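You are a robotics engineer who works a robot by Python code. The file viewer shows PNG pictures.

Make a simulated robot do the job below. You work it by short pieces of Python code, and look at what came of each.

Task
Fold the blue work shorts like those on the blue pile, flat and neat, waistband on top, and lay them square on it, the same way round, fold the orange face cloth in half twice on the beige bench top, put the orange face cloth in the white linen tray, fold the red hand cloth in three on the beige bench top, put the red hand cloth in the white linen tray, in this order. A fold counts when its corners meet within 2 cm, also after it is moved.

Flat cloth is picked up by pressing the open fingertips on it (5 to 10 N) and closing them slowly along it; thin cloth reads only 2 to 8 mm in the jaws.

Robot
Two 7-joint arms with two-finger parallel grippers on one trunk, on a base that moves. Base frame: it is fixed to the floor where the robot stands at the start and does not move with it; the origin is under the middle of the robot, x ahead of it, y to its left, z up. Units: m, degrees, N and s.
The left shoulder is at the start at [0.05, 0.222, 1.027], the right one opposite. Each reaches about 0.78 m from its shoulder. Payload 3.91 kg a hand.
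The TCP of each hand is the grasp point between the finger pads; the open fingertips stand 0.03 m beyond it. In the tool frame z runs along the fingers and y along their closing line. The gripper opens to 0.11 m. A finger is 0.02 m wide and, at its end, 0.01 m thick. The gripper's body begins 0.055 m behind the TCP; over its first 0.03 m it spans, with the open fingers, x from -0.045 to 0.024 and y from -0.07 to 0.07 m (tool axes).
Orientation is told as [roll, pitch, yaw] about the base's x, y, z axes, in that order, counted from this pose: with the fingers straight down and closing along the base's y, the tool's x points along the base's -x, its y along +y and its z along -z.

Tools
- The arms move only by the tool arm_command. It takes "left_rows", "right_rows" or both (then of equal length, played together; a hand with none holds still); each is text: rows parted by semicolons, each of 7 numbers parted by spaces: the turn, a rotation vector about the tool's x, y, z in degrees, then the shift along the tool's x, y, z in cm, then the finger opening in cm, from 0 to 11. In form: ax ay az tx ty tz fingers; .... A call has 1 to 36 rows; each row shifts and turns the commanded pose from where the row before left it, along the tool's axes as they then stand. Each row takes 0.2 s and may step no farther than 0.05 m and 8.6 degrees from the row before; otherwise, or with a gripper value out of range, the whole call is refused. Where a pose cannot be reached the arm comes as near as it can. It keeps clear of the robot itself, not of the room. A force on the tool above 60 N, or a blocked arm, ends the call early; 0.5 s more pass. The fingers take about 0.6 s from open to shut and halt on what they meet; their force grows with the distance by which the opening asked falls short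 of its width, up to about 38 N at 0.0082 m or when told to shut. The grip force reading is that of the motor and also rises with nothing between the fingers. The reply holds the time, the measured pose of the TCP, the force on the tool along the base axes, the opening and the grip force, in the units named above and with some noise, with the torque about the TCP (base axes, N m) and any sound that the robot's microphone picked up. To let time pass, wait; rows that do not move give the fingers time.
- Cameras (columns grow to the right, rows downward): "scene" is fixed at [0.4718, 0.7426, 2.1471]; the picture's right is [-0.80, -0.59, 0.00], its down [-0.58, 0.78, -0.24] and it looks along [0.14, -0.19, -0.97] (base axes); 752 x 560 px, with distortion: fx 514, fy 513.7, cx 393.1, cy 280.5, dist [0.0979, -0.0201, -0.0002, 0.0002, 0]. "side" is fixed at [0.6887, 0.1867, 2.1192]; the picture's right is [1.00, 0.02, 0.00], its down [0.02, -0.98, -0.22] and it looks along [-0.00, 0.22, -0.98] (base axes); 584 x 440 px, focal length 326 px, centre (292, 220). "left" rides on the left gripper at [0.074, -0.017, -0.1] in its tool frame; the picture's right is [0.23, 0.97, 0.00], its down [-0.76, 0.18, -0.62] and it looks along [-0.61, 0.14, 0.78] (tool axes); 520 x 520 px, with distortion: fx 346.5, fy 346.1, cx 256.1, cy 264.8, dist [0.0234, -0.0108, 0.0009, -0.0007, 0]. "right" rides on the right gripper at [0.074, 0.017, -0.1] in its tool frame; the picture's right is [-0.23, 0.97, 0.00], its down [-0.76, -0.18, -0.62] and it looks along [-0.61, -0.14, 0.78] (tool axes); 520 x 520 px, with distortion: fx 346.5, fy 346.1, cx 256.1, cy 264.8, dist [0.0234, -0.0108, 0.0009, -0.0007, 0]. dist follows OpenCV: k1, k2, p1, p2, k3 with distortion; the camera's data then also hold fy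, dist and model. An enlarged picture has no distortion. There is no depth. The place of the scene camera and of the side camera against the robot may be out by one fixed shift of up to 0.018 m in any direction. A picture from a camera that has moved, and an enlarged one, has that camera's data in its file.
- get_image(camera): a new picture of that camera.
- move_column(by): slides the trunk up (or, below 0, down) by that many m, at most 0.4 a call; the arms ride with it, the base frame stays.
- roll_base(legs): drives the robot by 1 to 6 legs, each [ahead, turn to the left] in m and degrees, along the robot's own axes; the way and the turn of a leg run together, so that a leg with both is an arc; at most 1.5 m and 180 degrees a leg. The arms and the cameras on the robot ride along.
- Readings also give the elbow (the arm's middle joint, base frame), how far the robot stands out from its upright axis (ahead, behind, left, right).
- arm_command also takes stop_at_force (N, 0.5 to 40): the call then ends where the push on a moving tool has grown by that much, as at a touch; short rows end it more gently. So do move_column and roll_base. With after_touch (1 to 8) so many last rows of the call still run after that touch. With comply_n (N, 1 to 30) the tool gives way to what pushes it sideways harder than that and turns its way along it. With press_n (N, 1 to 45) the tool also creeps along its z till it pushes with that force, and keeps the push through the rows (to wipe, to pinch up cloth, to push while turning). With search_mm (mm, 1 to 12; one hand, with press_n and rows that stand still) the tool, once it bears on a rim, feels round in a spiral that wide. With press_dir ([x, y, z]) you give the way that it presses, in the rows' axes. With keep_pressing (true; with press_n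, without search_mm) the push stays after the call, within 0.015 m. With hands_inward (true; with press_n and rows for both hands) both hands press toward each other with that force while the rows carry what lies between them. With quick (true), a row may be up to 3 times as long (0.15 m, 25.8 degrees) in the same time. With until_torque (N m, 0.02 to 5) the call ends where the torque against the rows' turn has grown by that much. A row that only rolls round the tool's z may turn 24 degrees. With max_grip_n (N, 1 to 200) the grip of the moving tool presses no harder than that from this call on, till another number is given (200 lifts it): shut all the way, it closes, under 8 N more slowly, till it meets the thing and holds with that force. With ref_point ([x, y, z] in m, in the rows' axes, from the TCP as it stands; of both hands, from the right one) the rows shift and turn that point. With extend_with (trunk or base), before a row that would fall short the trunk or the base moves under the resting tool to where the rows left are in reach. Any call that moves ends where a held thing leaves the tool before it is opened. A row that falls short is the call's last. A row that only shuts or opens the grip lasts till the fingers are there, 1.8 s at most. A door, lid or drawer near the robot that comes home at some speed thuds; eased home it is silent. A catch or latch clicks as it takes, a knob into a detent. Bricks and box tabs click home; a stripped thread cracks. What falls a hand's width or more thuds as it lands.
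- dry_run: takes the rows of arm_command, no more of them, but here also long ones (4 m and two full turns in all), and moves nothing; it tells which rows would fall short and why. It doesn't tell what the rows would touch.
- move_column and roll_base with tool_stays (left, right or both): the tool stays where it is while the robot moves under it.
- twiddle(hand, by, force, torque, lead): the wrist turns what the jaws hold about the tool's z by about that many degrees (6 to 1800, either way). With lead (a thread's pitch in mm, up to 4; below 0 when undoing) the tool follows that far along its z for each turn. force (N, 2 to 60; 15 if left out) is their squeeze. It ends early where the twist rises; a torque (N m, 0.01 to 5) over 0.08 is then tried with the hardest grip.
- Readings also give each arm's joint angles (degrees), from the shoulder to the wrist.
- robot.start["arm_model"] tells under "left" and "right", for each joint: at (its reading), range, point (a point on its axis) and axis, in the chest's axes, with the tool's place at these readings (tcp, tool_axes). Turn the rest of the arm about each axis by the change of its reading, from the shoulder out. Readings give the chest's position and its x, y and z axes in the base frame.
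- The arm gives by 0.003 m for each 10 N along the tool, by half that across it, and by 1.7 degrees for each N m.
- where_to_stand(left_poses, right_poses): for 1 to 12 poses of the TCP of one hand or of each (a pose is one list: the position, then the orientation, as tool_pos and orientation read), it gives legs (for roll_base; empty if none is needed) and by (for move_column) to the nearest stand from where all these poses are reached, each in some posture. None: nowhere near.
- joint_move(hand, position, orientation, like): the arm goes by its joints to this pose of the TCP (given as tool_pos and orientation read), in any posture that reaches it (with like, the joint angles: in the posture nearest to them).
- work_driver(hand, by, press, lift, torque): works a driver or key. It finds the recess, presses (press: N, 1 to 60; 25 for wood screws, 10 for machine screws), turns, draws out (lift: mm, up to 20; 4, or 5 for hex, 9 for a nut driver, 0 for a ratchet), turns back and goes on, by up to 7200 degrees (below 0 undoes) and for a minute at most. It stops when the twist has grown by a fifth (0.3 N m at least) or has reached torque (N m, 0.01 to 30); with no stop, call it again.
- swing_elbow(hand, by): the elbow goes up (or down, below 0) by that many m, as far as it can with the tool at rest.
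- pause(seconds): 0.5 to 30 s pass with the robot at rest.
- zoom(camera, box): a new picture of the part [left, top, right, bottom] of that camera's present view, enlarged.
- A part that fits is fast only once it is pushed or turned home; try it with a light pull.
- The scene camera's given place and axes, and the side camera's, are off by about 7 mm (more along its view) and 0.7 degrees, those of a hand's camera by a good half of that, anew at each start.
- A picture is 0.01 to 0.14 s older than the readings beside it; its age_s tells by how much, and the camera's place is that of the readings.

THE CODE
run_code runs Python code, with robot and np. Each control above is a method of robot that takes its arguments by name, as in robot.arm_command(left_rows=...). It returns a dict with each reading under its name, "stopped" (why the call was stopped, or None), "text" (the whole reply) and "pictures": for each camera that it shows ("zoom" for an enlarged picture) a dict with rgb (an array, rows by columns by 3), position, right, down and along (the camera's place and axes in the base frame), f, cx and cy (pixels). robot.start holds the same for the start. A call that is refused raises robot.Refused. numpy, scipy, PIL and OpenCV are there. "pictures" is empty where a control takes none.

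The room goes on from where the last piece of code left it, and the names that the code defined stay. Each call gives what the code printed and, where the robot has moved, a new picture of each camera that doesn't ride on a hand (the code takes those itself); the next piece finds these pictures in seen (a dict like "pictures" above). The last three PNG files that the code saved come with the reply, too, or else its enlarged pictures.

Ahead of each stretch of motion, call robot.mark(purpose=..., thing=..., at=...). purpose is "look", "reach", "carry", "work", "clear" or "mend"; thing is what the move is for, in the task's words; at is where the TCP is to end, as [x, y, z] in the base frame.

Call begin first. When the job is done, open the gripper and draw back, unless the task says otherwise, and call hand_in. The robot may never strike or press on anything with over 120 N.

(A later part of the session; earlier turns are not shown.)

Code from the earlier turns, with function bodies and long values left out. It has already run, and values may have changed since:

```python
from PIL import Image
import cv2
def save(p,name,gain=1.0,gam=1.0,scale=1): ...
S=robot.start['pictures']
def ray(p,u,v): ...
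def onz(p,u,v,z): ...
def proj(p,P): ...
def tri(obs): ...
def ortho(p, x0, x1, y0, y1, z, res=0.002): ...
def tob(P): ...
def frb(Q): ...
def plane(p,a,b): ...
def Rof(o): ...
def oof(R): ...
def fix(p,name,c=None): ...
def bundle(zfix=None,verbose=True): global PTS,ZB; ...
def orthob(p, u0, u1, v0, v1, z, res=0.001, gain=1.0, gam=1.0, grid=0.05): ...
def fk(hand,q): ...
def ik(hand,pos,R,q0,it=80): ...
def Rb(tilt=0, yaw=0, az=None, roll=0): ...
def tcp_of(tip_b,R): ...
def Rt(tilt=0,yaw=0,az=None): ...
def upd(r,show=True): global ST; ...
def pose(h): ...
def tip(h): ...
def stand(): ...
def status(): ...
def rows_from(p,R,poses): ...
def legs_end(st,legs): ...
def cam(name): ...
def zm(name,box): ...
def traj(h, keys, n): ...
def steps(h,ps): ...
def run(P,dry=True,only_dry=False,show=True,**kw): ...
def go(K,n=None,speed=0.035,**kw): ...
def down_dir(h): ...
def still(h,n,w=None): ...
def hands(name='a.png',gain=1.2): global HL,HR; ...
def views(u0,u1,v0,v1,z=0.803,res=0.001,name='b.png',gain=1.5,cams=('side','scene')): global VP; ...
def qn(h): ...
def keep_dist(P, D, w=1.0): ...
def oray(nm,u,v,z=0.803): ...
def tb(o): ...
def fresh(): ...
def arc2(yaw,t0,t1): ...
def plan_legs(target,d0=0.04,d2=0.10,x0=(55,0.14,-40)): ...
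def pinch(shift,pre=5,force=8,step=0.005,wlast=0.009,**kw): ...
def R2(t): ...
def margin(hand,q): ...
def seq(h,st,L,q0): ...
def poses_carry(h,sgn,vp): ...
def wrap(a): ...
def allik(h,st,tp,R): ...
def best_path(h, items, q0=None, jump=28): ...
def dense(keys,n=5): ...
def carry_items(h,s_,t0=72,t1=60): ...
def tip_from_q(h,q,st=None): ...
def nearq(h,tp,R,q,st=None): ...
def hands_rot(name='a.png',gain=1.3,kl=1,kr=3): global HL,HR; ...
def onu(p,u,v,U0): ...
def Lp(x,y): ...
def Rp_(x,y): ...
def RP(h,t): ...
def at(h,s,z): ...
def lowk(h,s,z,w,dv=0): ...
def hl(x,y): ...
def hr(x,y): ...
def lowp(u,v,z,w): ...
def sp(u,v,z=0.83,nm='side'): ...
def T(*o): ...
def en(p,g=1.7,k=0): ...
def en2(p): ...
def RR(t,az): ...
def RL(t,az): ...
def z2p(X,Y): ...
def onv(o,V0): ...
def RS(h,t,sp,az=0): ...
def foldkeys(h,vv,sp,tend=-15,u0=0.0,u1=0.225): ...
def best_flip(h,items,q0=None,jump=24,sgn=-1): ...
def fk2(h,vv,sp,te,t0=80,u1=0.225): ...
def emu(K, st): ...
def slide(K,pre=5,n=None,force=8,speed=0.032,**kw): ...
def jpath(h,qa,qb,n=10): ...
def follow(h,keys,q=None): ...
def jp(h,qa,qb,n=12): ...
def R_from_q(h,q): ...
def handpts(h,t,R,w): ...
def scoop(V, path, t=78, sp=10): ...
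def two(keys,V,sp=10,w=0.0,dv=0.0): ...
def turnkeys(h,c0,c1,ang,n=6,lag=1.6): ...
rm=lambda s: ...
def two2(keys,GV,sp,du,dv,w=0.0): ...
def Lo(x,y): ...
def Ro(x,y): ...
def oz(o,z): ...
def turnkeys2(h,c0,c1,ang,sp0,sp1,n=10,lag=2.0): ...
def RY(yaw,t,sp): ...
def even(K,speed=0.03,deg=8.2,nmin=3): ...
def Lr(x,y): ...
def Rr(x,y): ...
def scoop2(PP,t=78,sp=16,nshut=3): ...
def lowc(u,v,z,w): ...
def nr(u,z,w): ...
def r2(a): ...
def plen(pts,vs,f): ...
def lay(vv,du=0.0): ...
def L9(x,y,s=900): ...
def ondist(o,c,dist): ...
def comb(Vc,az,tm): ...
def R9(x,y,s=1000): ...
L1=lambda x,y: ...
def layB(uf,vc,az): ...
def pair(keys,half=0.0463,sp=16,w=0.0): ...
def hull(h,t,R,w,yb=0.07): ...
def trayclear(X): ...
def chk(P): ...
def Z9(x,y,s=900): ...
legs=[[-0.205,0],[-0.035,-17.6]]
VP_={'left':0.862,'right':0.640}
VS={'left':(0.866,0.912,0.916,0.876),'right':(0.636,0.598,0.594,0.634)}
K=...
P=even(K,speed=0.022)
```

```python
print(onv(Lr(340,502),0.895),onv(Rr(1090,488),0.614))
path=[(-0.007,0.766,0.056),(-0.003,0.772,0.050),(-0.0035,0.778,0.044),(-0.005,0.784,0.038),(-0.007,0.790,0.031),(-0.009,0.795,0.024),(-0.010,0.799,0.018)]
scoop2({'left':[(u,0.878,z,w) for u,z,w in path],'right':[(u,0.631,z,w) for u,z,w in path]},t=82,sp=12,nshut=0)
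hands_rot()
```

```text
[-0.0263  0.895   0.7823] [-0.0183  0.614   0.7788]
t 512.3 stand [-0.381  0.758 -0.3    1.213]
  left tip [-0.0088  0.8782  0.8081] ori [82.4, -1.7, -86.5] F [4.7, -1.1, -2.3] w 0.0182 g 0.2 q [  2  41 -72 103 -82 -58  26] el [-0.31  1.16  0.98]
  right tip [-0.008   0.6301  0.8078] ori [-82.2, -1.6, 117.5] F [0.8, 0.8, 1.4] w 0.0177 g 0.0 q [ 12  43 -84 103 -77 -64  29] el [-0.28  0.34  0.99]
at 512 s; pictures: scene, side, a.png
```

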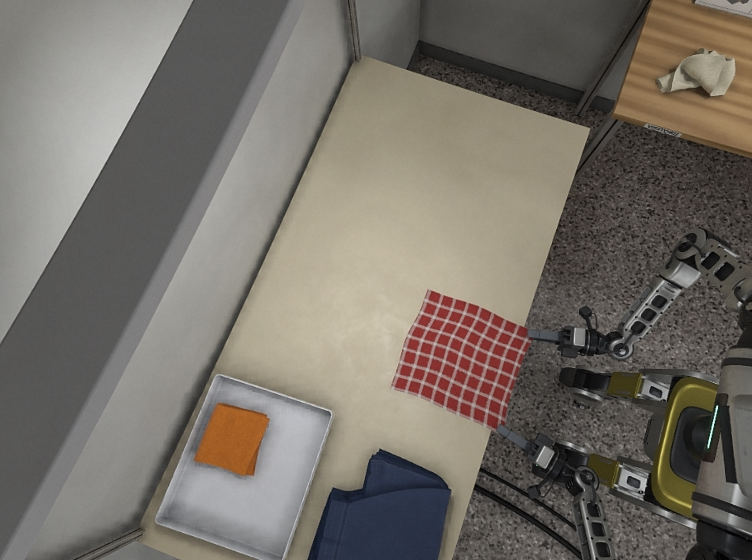

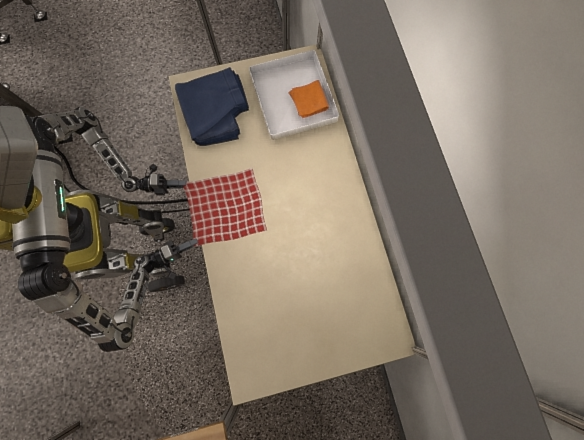

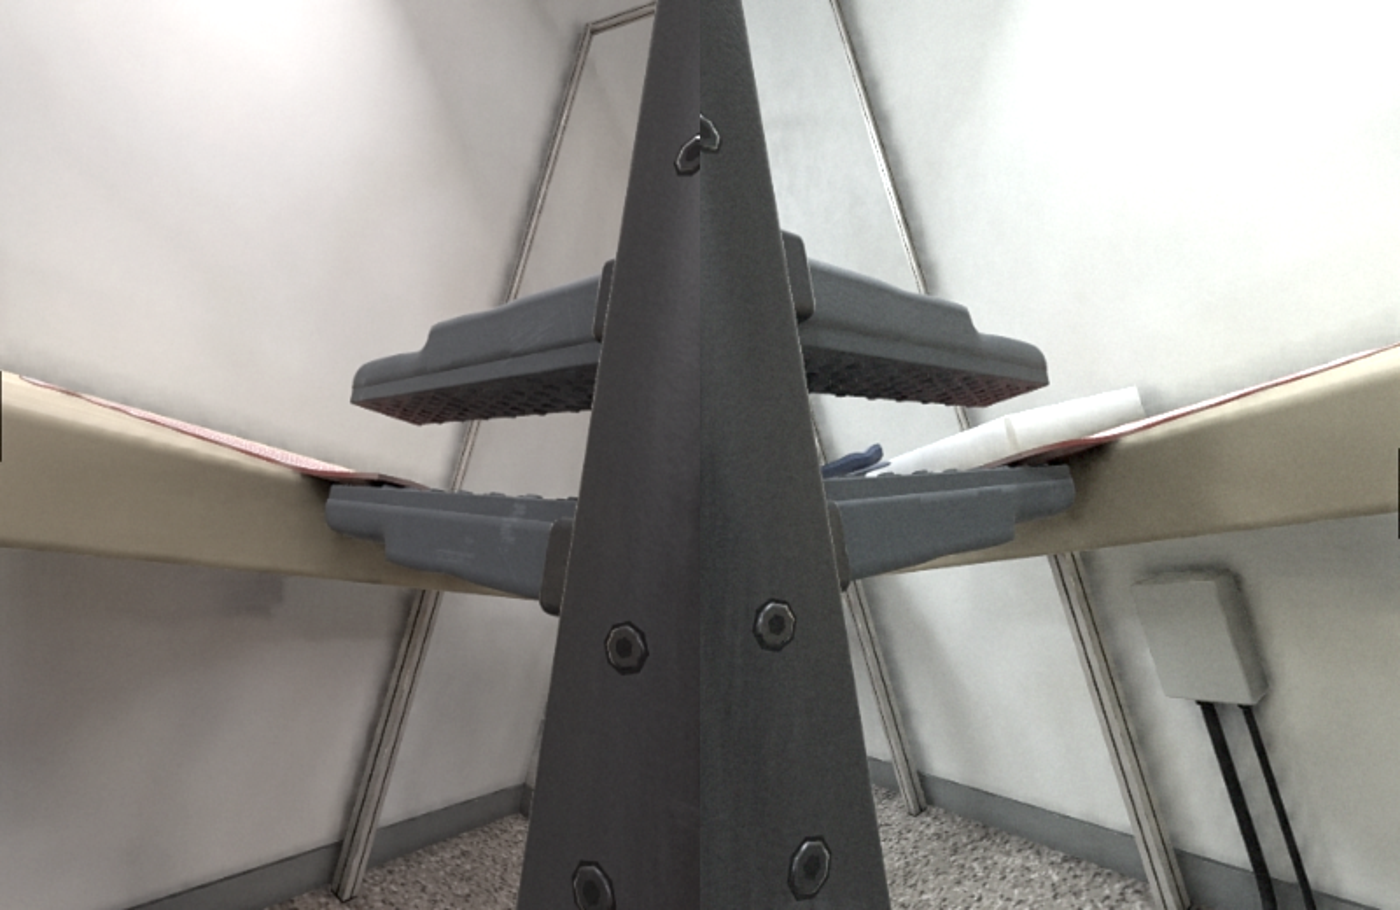

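```python
path=[(-0.009,0.800,0.010),(-0.009,0.8005,0.004)]
scoop2({'left':[(u,0.878,z,w) for u,z,w in path],'right':[(u,0.6305,z,w) for u,z,w in path]},t=80,sp=12,nshut=2)
hands_rot()
S['side']=cam('side');S['scene']=cam('scene')
views(-0.06,0.31,0.57,0.93,0.801,0.00055,gain=1.4)
```

```text
t 513.8 stand [-0.381  0.758 -0.3    1.213]
  left tip [-0.0089  0.8776  0.8027] ori [80.2, -1.9, -86.5] F [3.4, -0.7, -0.7] w 0.0018 g 37.7 q [  2  41 -72 104 -79 -57  25] el [-0.31  1.16  0.98]
  right tip [-0.0092  0.6308  0.8031] ori [-80.2, -2.1, 117.2] F [2.3, -0.7, 1.0] w 0.0018 g 38.1 q [ 11  43 -83 104 -75 -63  28] el [-0.29  0.35  0.99]
at 514 s; pictures: scene, side, a.png, b.png
```

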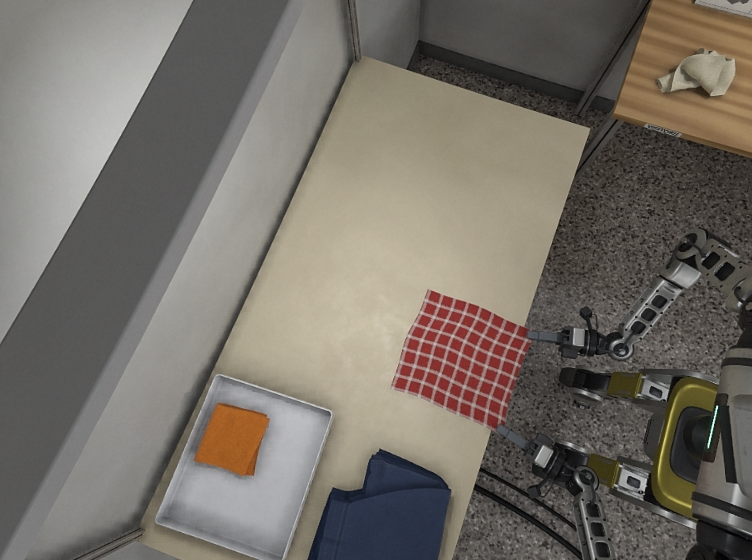

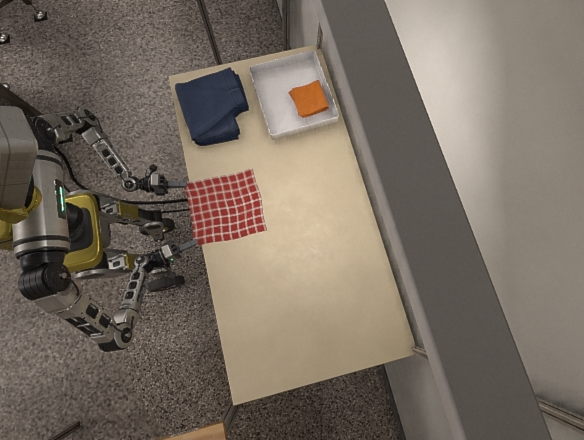

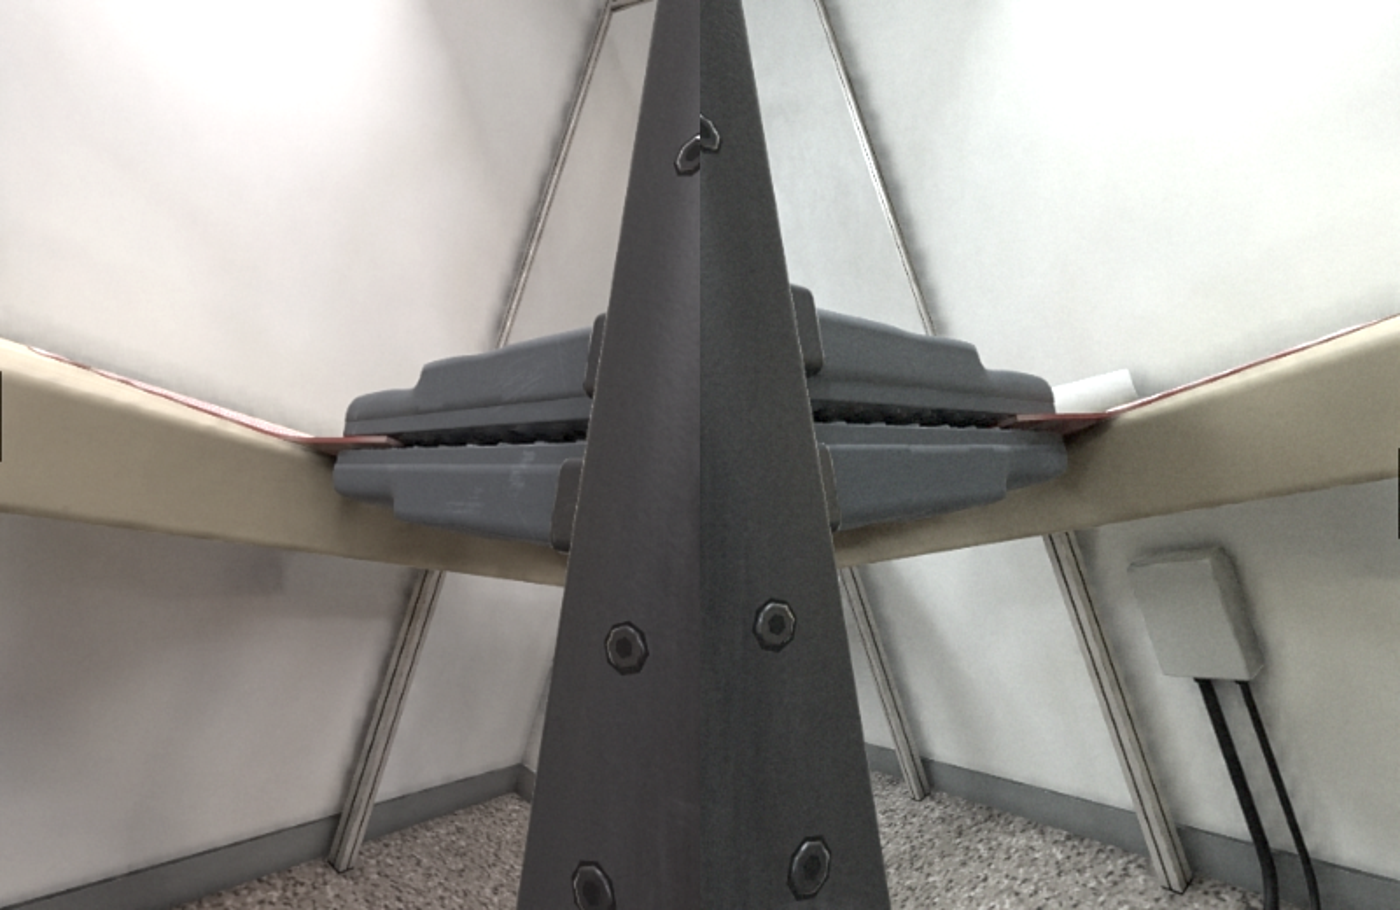

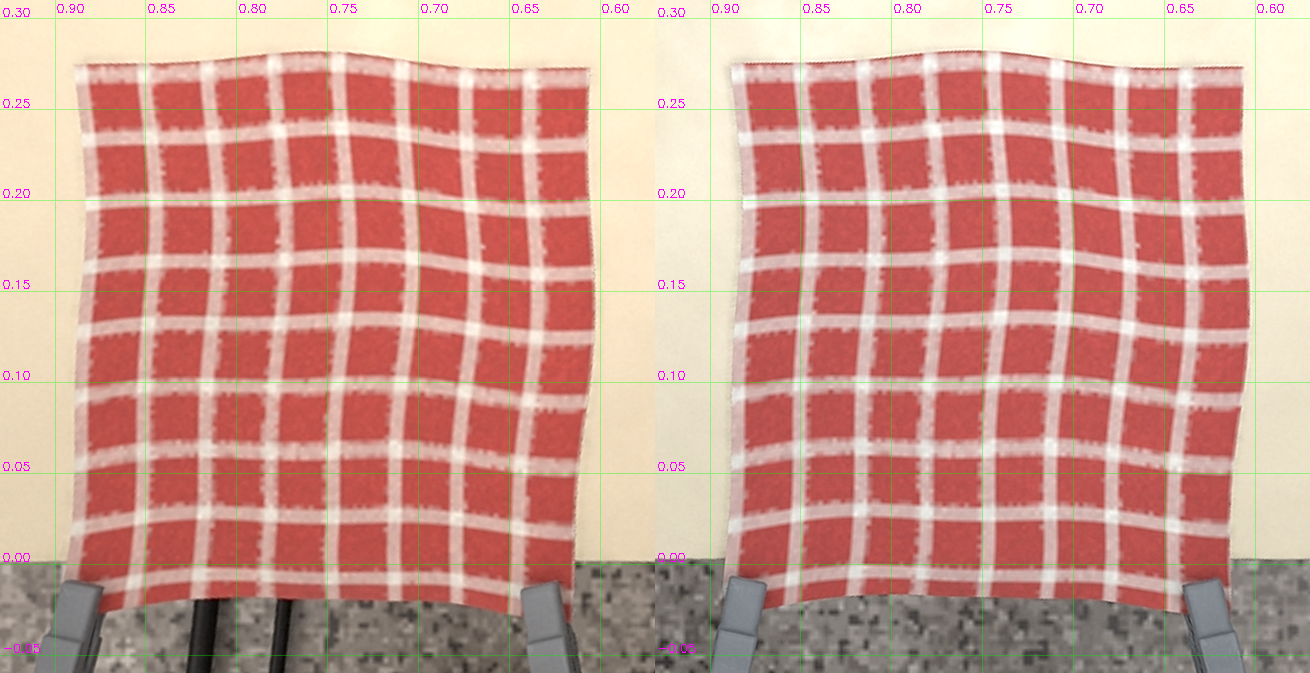

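```python
Vh={'left':0.8776,'right':0.6308}
K=two([(0.14,0.001,0.828,66),(0.38,0.029,0.860,44),(0.62,0.065,0.874,22),(0.84,0.098,0.861,9),(1,0.114,0.842,5)],Vh,sp=12,dv=-0.002)
P=even(K,speed=0.018)
robot.mark(purpose='work',thing='red hand cloth',at=list(map(float,tcp_of(np.array([0.135,0.876,0.822]),RS('left',10,12)))))
run(P)
hands_rot()
S['side']=cam('side');S['scene']=cam('scene')
views(0.0,0.31,0.57,0.93,0.801,0.00055,gain=1.4)
```

```text
t 516.7 stand [-0.381  0.758 -0.3    1.213]
  left tip [0.1148 0.8758 0.8423] ori [5.4, -11.9, -75.9] F [0.1, -0.6, 0.3] w 0.0018 g 38.3 q [ 50  30 -59  86  60 -82 -46] el [-0.12  1.11  1.05]
  right tip [0.114  0.6295 0.8423] ori [-5.3, -11.9, 106.5] F [0.3, 0.1, -0.2] w 0.0018 g 37.8 q [ 56  34 -70  86  67 -76 -44] el [-0.11  0.39  1.08]
at 517 s; pictures: scene, side, a.png, b.png
```

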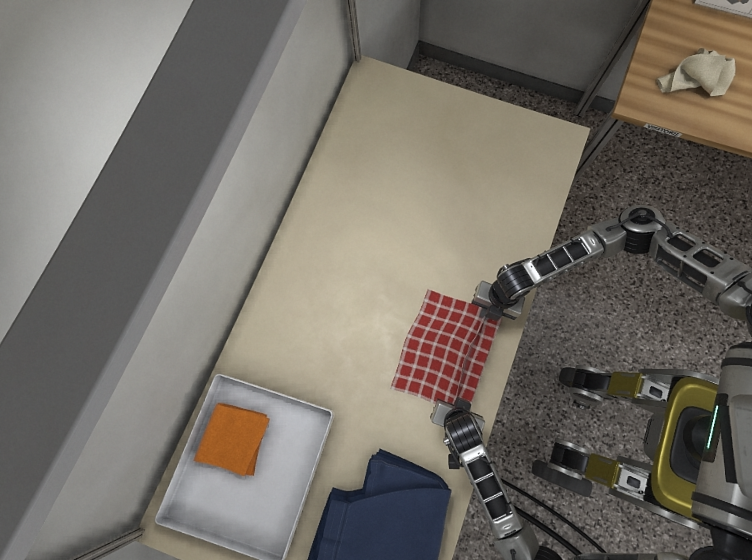

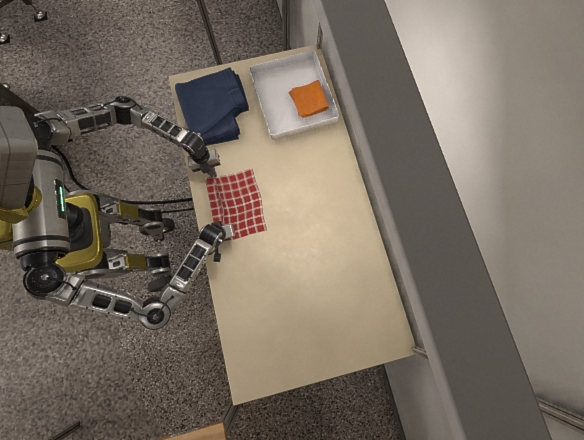

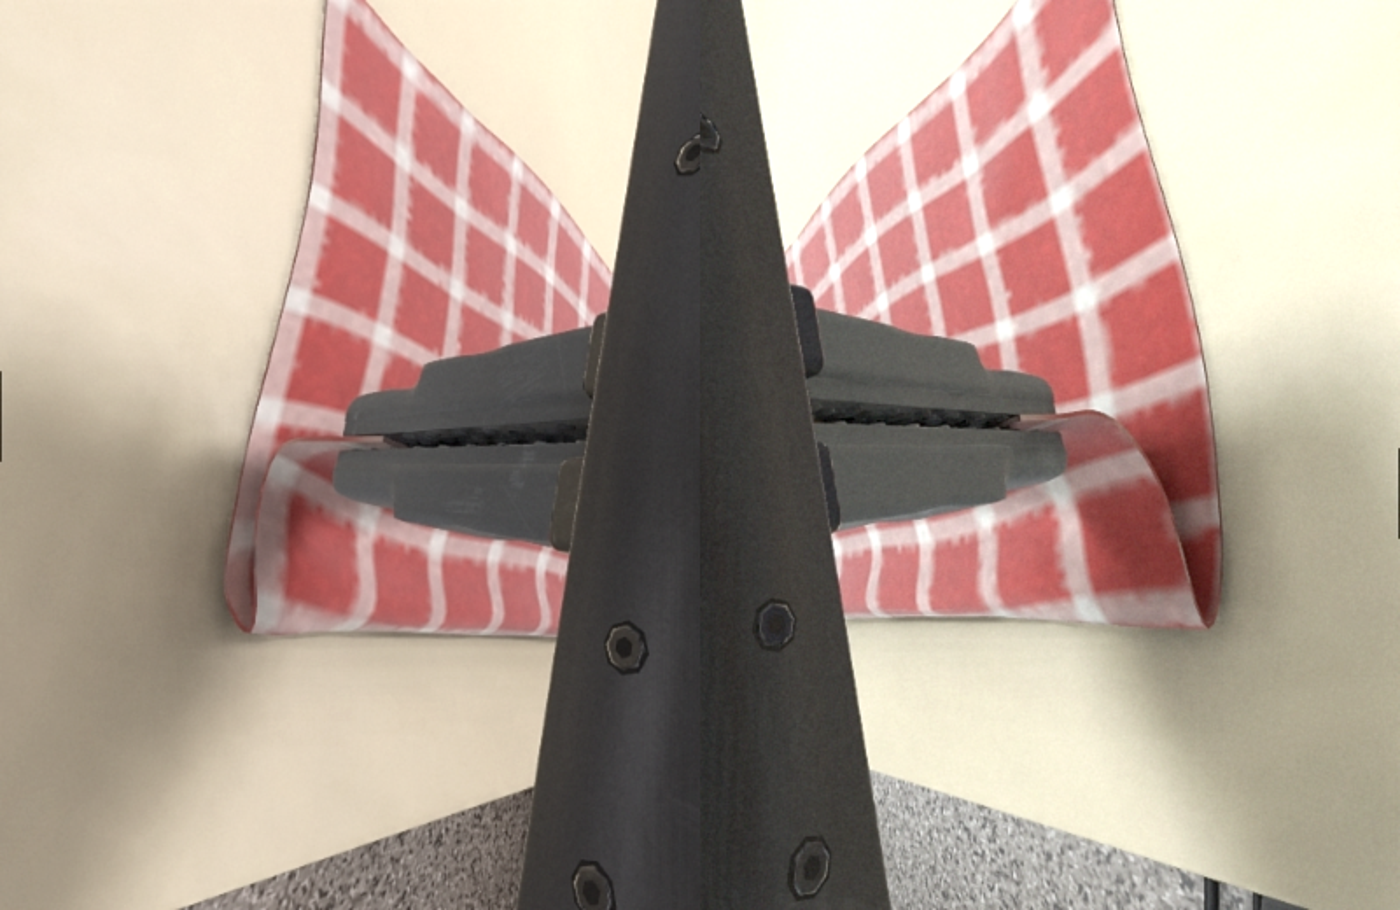

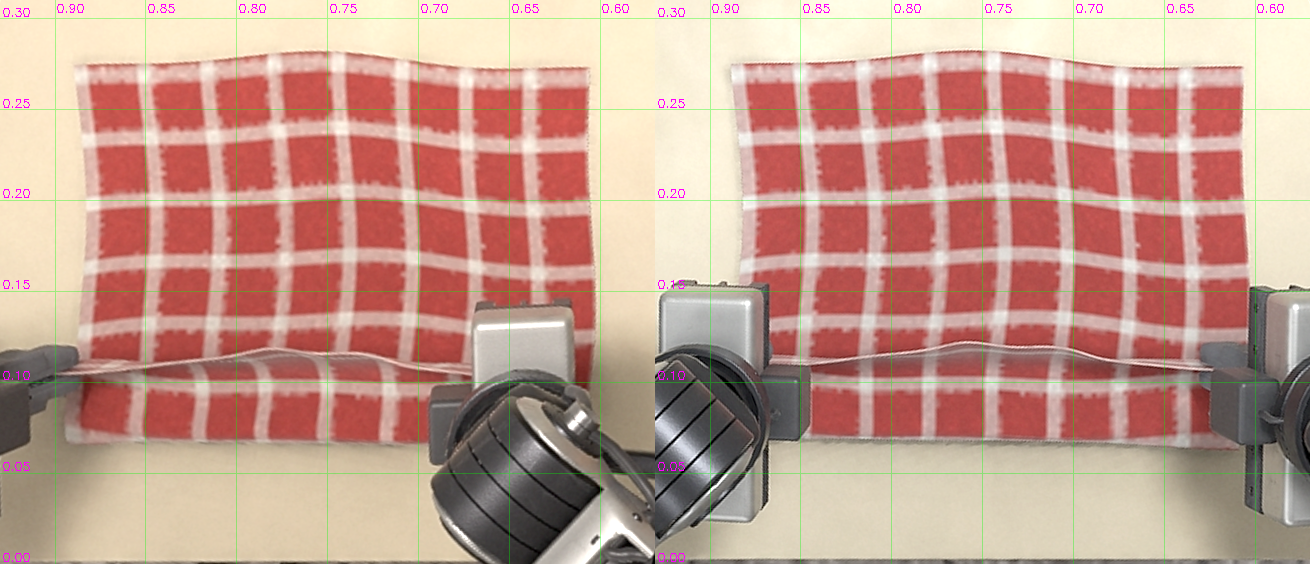

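```python
import inspect
print(status())
```

```text
t 516.7 stand [-0.381  0.758 -0.3    1.213]
  left tip [0.1148 0.8758 0.8423] ori [5.4, -11.9, -75.9] F [0.1, -0.6, 0.3] w 0.0018 g 38.3 q [ 50  30 -59  86  60 -82 -46] el [-0.12  1.11  1.05]
  right tip [0.114  0.6295 0.8423] ori [-5.3, -11.9, 106.5] F [0.3, 0.1, -0.2] w 0.0018 g 37.8 q [ 56  34 -70  86  67 -76 -44] el [-0.11  0.39  1.08]
None
at 517 s; pictures: none, as the robot has not moved
```

```python
S['side']=cam('side');S['scene']=cam('scene')
views(-0.05,0.35,0.52,0.98,0.803,0.0007,name='b.png',gain=1.5)
hands_rot()
Image.fromarray(np.hstack([cv2.resize(S['side']['rgb'],(743,560)),S['scene']['rgb']])).save('c.png')
```

```text
at 517 s; pictures: b.png, a.png, c.png
```

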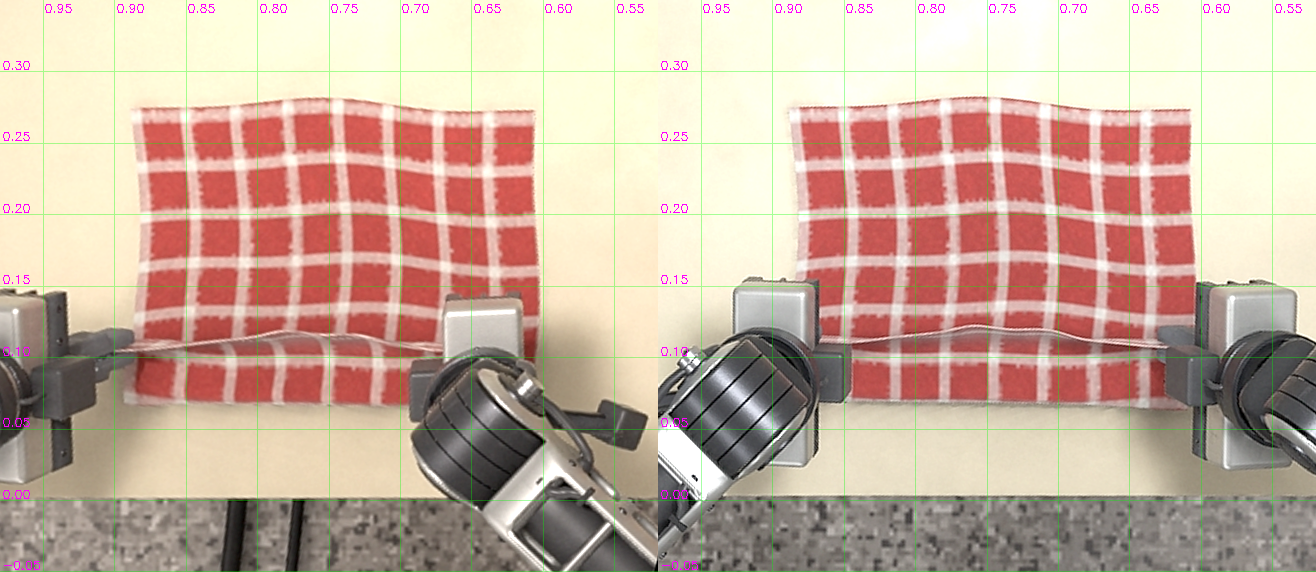

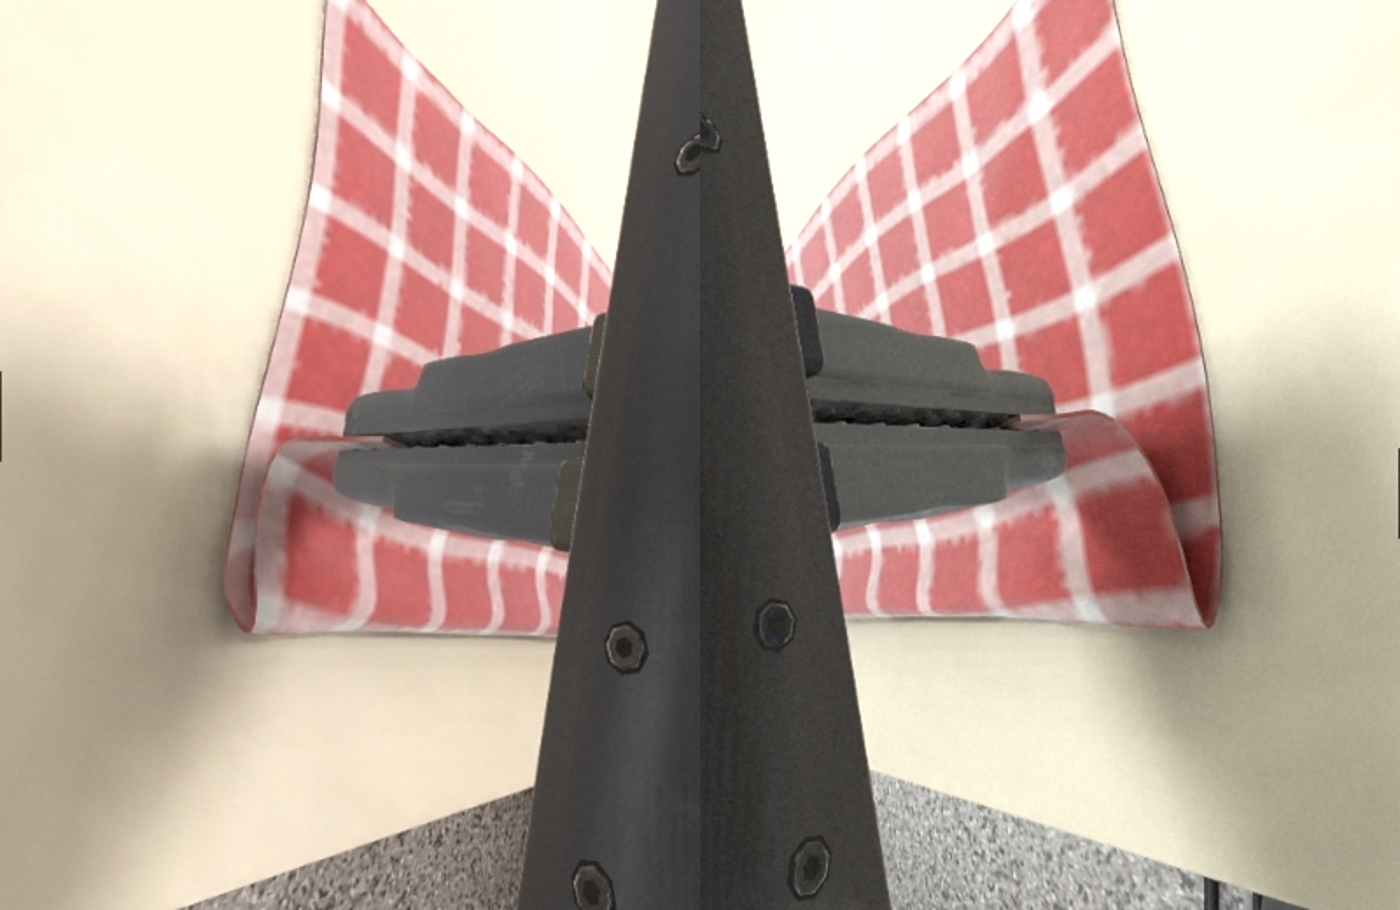

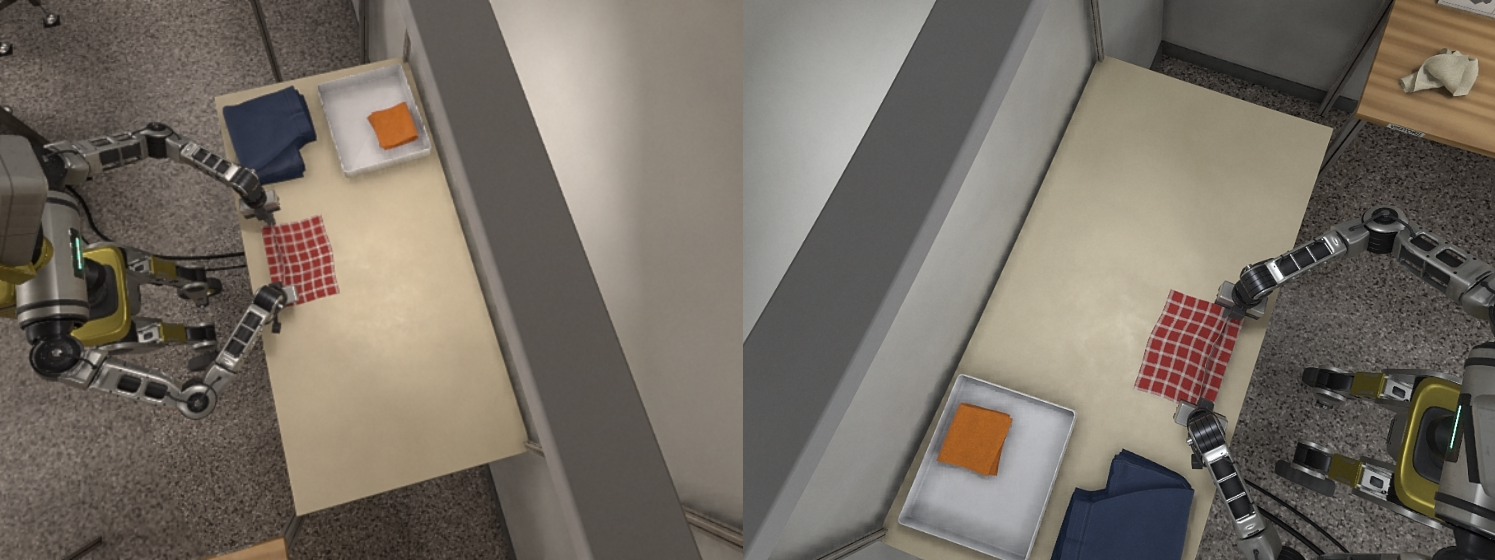

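```python
robot.mark(purpose='work',thing='red hand cloth',at=frb([0.127,0.875,0.865]).tolist())
K={'left':[(0.6,[0.1235,0.8755,0.8415],RS('left',6,12),0.0),(1,[0.1275,0.8750,0.835],RS('left',8,12),0.0)],
   'right':[(0.6,[0.1248,0.6292,0.8415],RS('right',6,12),0.0),(1,[0.1288,0.6287,0.835],RS('right',8,12),0.0)]}
r=go(K,n=4)
S['side']=cam('side');S['scene']=cam('scene')
views(0.0,0.32,0.55,0.95,0.803,0.0006,name='b.png',gain=1.5)
hands_rot()
```

```text
t 518.3 stand [-0.381  0.758 -0.3    1.213]
  left tip [0.1275 0.8751 0.8343] ori [7.6, -12.0, -76.0] F [0.0, 0.2, 1.1] w 0.0018 g 37.3 q [ 49  29 -59  83  58 -79 -47] el [-0.12  1.11  1.05]
  right tip [0.1295 0.6277 0.8343] ori [-7.9, -11.8, 107.0] F [0.5, 1.5, 0.2] w 0.0018 g 38.2 q [ 56  33 -70  83  65 -73 -46] el [-0.11  0.39  1.07]
at 519 s; pictures: scene, side, b.png, a.png
```

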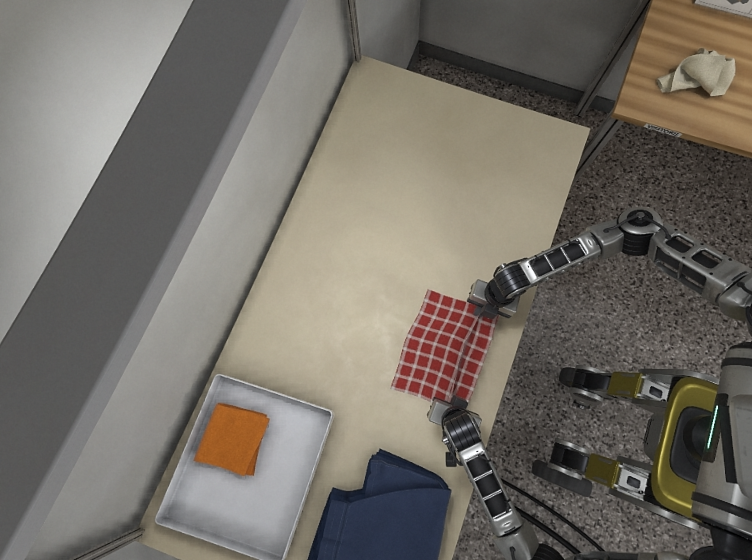

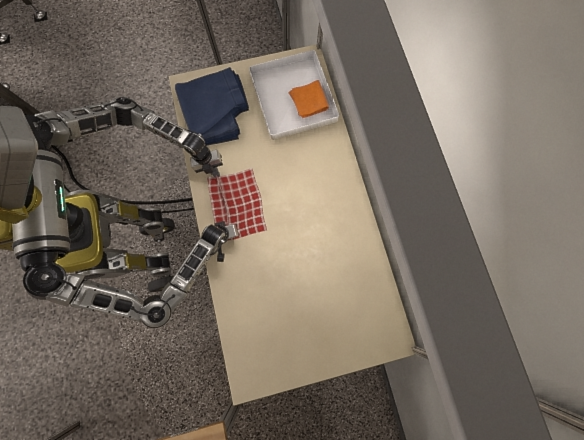

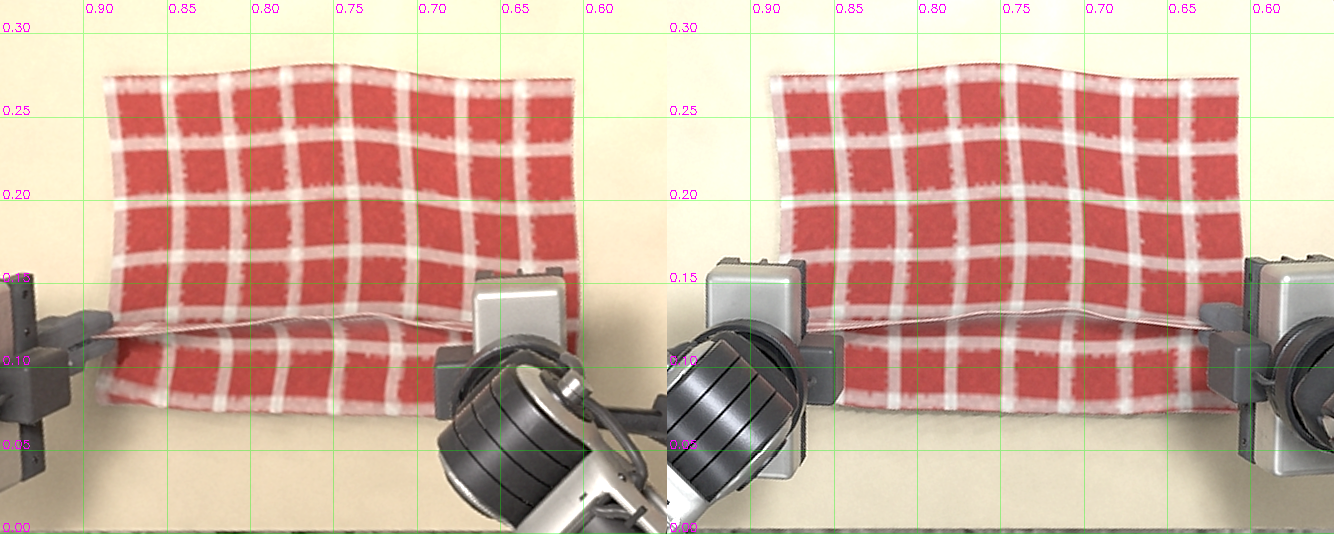

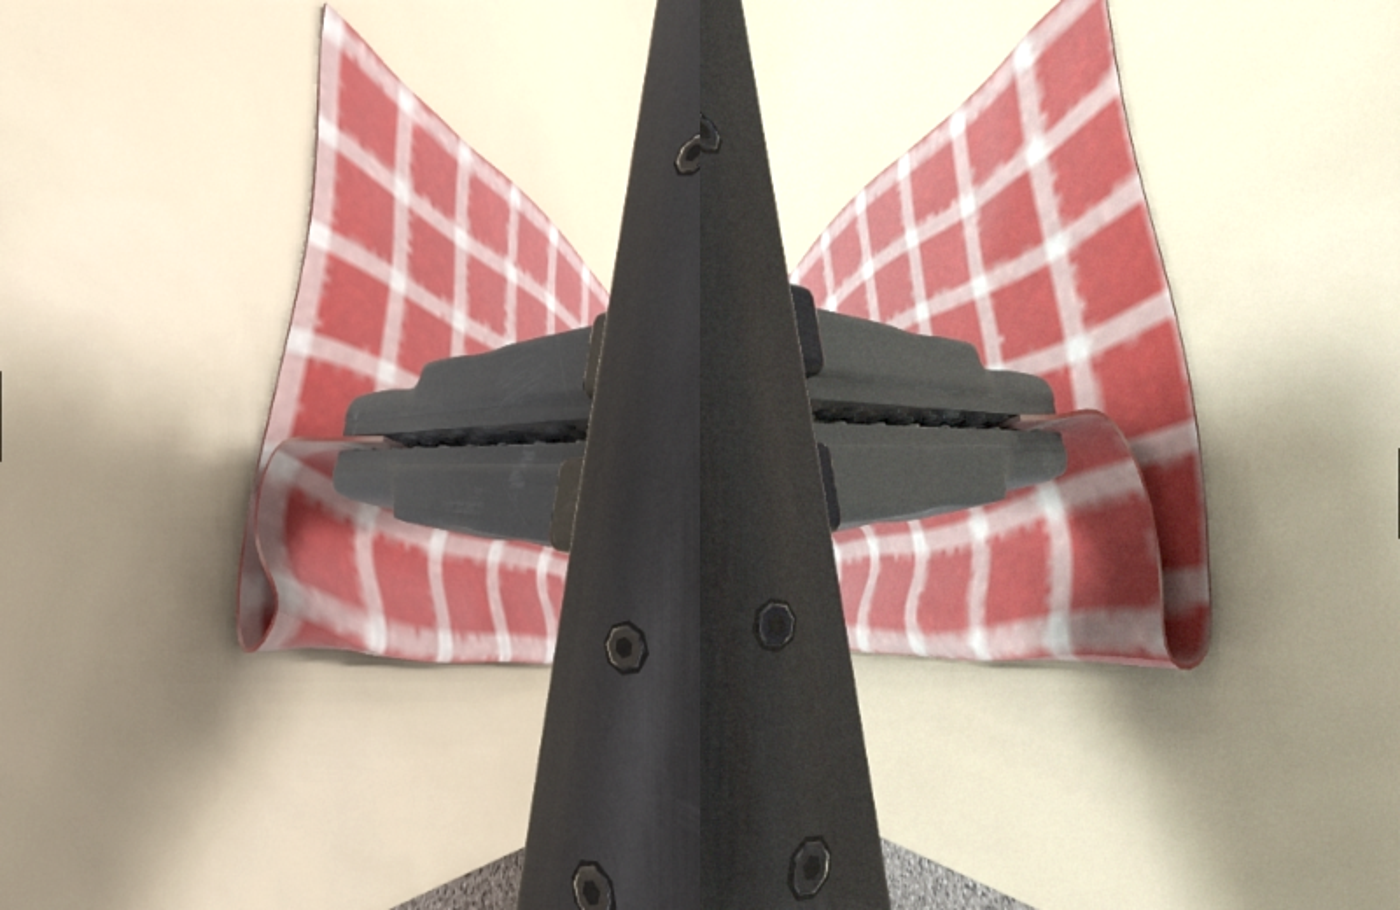

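```python
for nm,f,vs,pts in [('L bottom',Lr,0.885,[(326,5),(318,128),(311,235),(290,335),(268,432),(248,530),(238,610),(240,640),(250,652),(268,635),(277,600),(258,540),(262,480),(280,447),(305,438),(345,438),(385,442)]),
   ('R bottom',Rr,0.604,[(1108,0),(1126,102),(1152,205),(1173,312),(1195,430),(1208,575),(1210,640),(1192,668),(1168,655),(1163,600),(1160,530),(1138,450),(1100,412),(1058,415),(1018,420)])]:
    Q,s=plen(pts,[vs]*len(pts),f)
    print(nm);print(np.c_[Q,s].round(4))
print([oz(Lr(*p),0.802) for p in [(326,5),(318,128),(311,235),(290,335),(268,432),(248,530),(238,610)]])
print([oz(Rr(*p),0.802) for p in [(1108,0),(1126,102),(1152,205),(1173,312),(1195,430),(1208,575),(1210,640)]])
```

```text
L bottom
[[0.2766 0.885  0.7985 0.    ]
 [0.2271 0.885  0.8046 0.0499]
 [0.1895 0.885  0.8091 0.0877]
 [0.1596 0.885  0.8063 0.1178]
 [0.1323 0.885  0.8031 0.1453]
 [0.1061 0.885  0.801  0.1715]
 [0.086  0.885  0.8023 0.1917]
 [0.0791 0.885  0.8053 0.1992]
 [0.0768 0.885  0.8102 0.2046]
 [0.0812 0.885  0.8163 0.2121]
 [0.0893 0.885  0.8178 0.2204]
 [0.1035 0.885  0.8062 0.2387]
 [0.1191 0.885  0.8038 0.2545]
 [0.1275 0.885  0.8096 0.2647]
 [0.1289 0.885  0.8196 0.2748]
 [0.1273 0.885  0.8349 0.2902]
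 [0.125  0.885  0.8485 0.304 ]]
R bottom
[[0.2561 0.604  0.8029 0.    ]
 [0.2217 0.604  0.8025 0.0344]
 [0.1911 0.604  0.7981 0.0653]
 [0.1599 0.604  0.797  0.0965]
 [0.128  0.604  0.7966 0.1284]
 [0.0926 0.604  0.8028 0.1644]
 [0.0787 0.604  0.8069 0.1789]
 [0.0741 0.604  0.8161 0.1892]
 [0.0777 0.604  0.8242 0.198 ]
 [0.0885 0.604  0.8228 0.2089]
 [0.1031 0.604  0.8196 0.2239]
 [0.1207 0.604  0.8231 0.2418]
 [0.1281 0.604  0.8351 0.2559]
 [0.1258 0.604  0.849  0.27  ]
 [0.1234 0.604  0.8606 0.2818]]
[array([0.2721, 0.8872, 0.802 ]), array([0.2296, 0.8834, 0.802 ]), array([0.1947, 0.8803, 0.802 ]), array([0.1618, 0.8822, 0.802 ]), array([0.1326, 0.8843, 0.802 ]), array([0.106 , 0.8856, 0.802 ]), array([0.086 , 0.8848, 0.802 ])]
[array([0.2571, 0.6045, 0.802 ]), array([0.2222, 0.6043, 0.802 ]), array([0.1885, 0.602 , 0.802 ]), array([0.1576, 0.6014, 0.802 ]), array([0.1267, 0.6012, 0.802 ]), array([0.0926, 0.6044, 0.802 ]), array([0.0781, 0.6067, 0.802 ])]
at 519 s; pictures: none, as the robot has not moved
```

```python
robot.mark(purpose='work',thing='red hand cloth',at=frb([0.17,0.875,0.87]).tolist())
VV={'left':0.875,'right':0.6285}
P={}
for h in VV:
    def ps(u,z,t,w): 
        R=RS(h,t,12);return (tcp_of(np.array([u,VV[h],z]),R),R,w)
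    P[h]=[ps(0.130,0.831,10,0.0),ps(0.1315,0.828,12,0.0),ps(0.1315,0.828,12,0.022),
          ps(0.138,0.831,16,0.036),ps(0.150,0.835,20,0.052),ps(0.163,0.839,24,0.062),ps(0.176,0.843,27,0.068),ps(0.184,0.853,27,0.068),ps(0.184,0.868,24,0.066)]
r=run(P)
S['side']=cam('side');S['scene']=cam('scene')
views(0.0,0.32,0.55,0.95,0.803,0.0006,name='b.png',gain=1.5)
hands_rot()
```

```text
t 522.2 stand [-0.381  0.758 -0.3    1.214]
  left tip [0.1835 0.8759 0.8674] ori [24.4, -10.9, -79.4] F [2.8, -0.8, -1.1] w 0.0649 g 0.0 q [ 50  30 -59  86  47 -70 -46] el [-0.12  1.11  1.05]
  right tip [0.1833 0.6292 0.8684] ori [-24.6, -11.3, 110.4] F [1.4, -1.3, -0.5] w 0.0649 g 0.1 q [ 58  34 -70  86  54 -63 -43] el [-0.11  0.38  1.08]
at 522 s; pictures: scene, side, b.png, a.png
```

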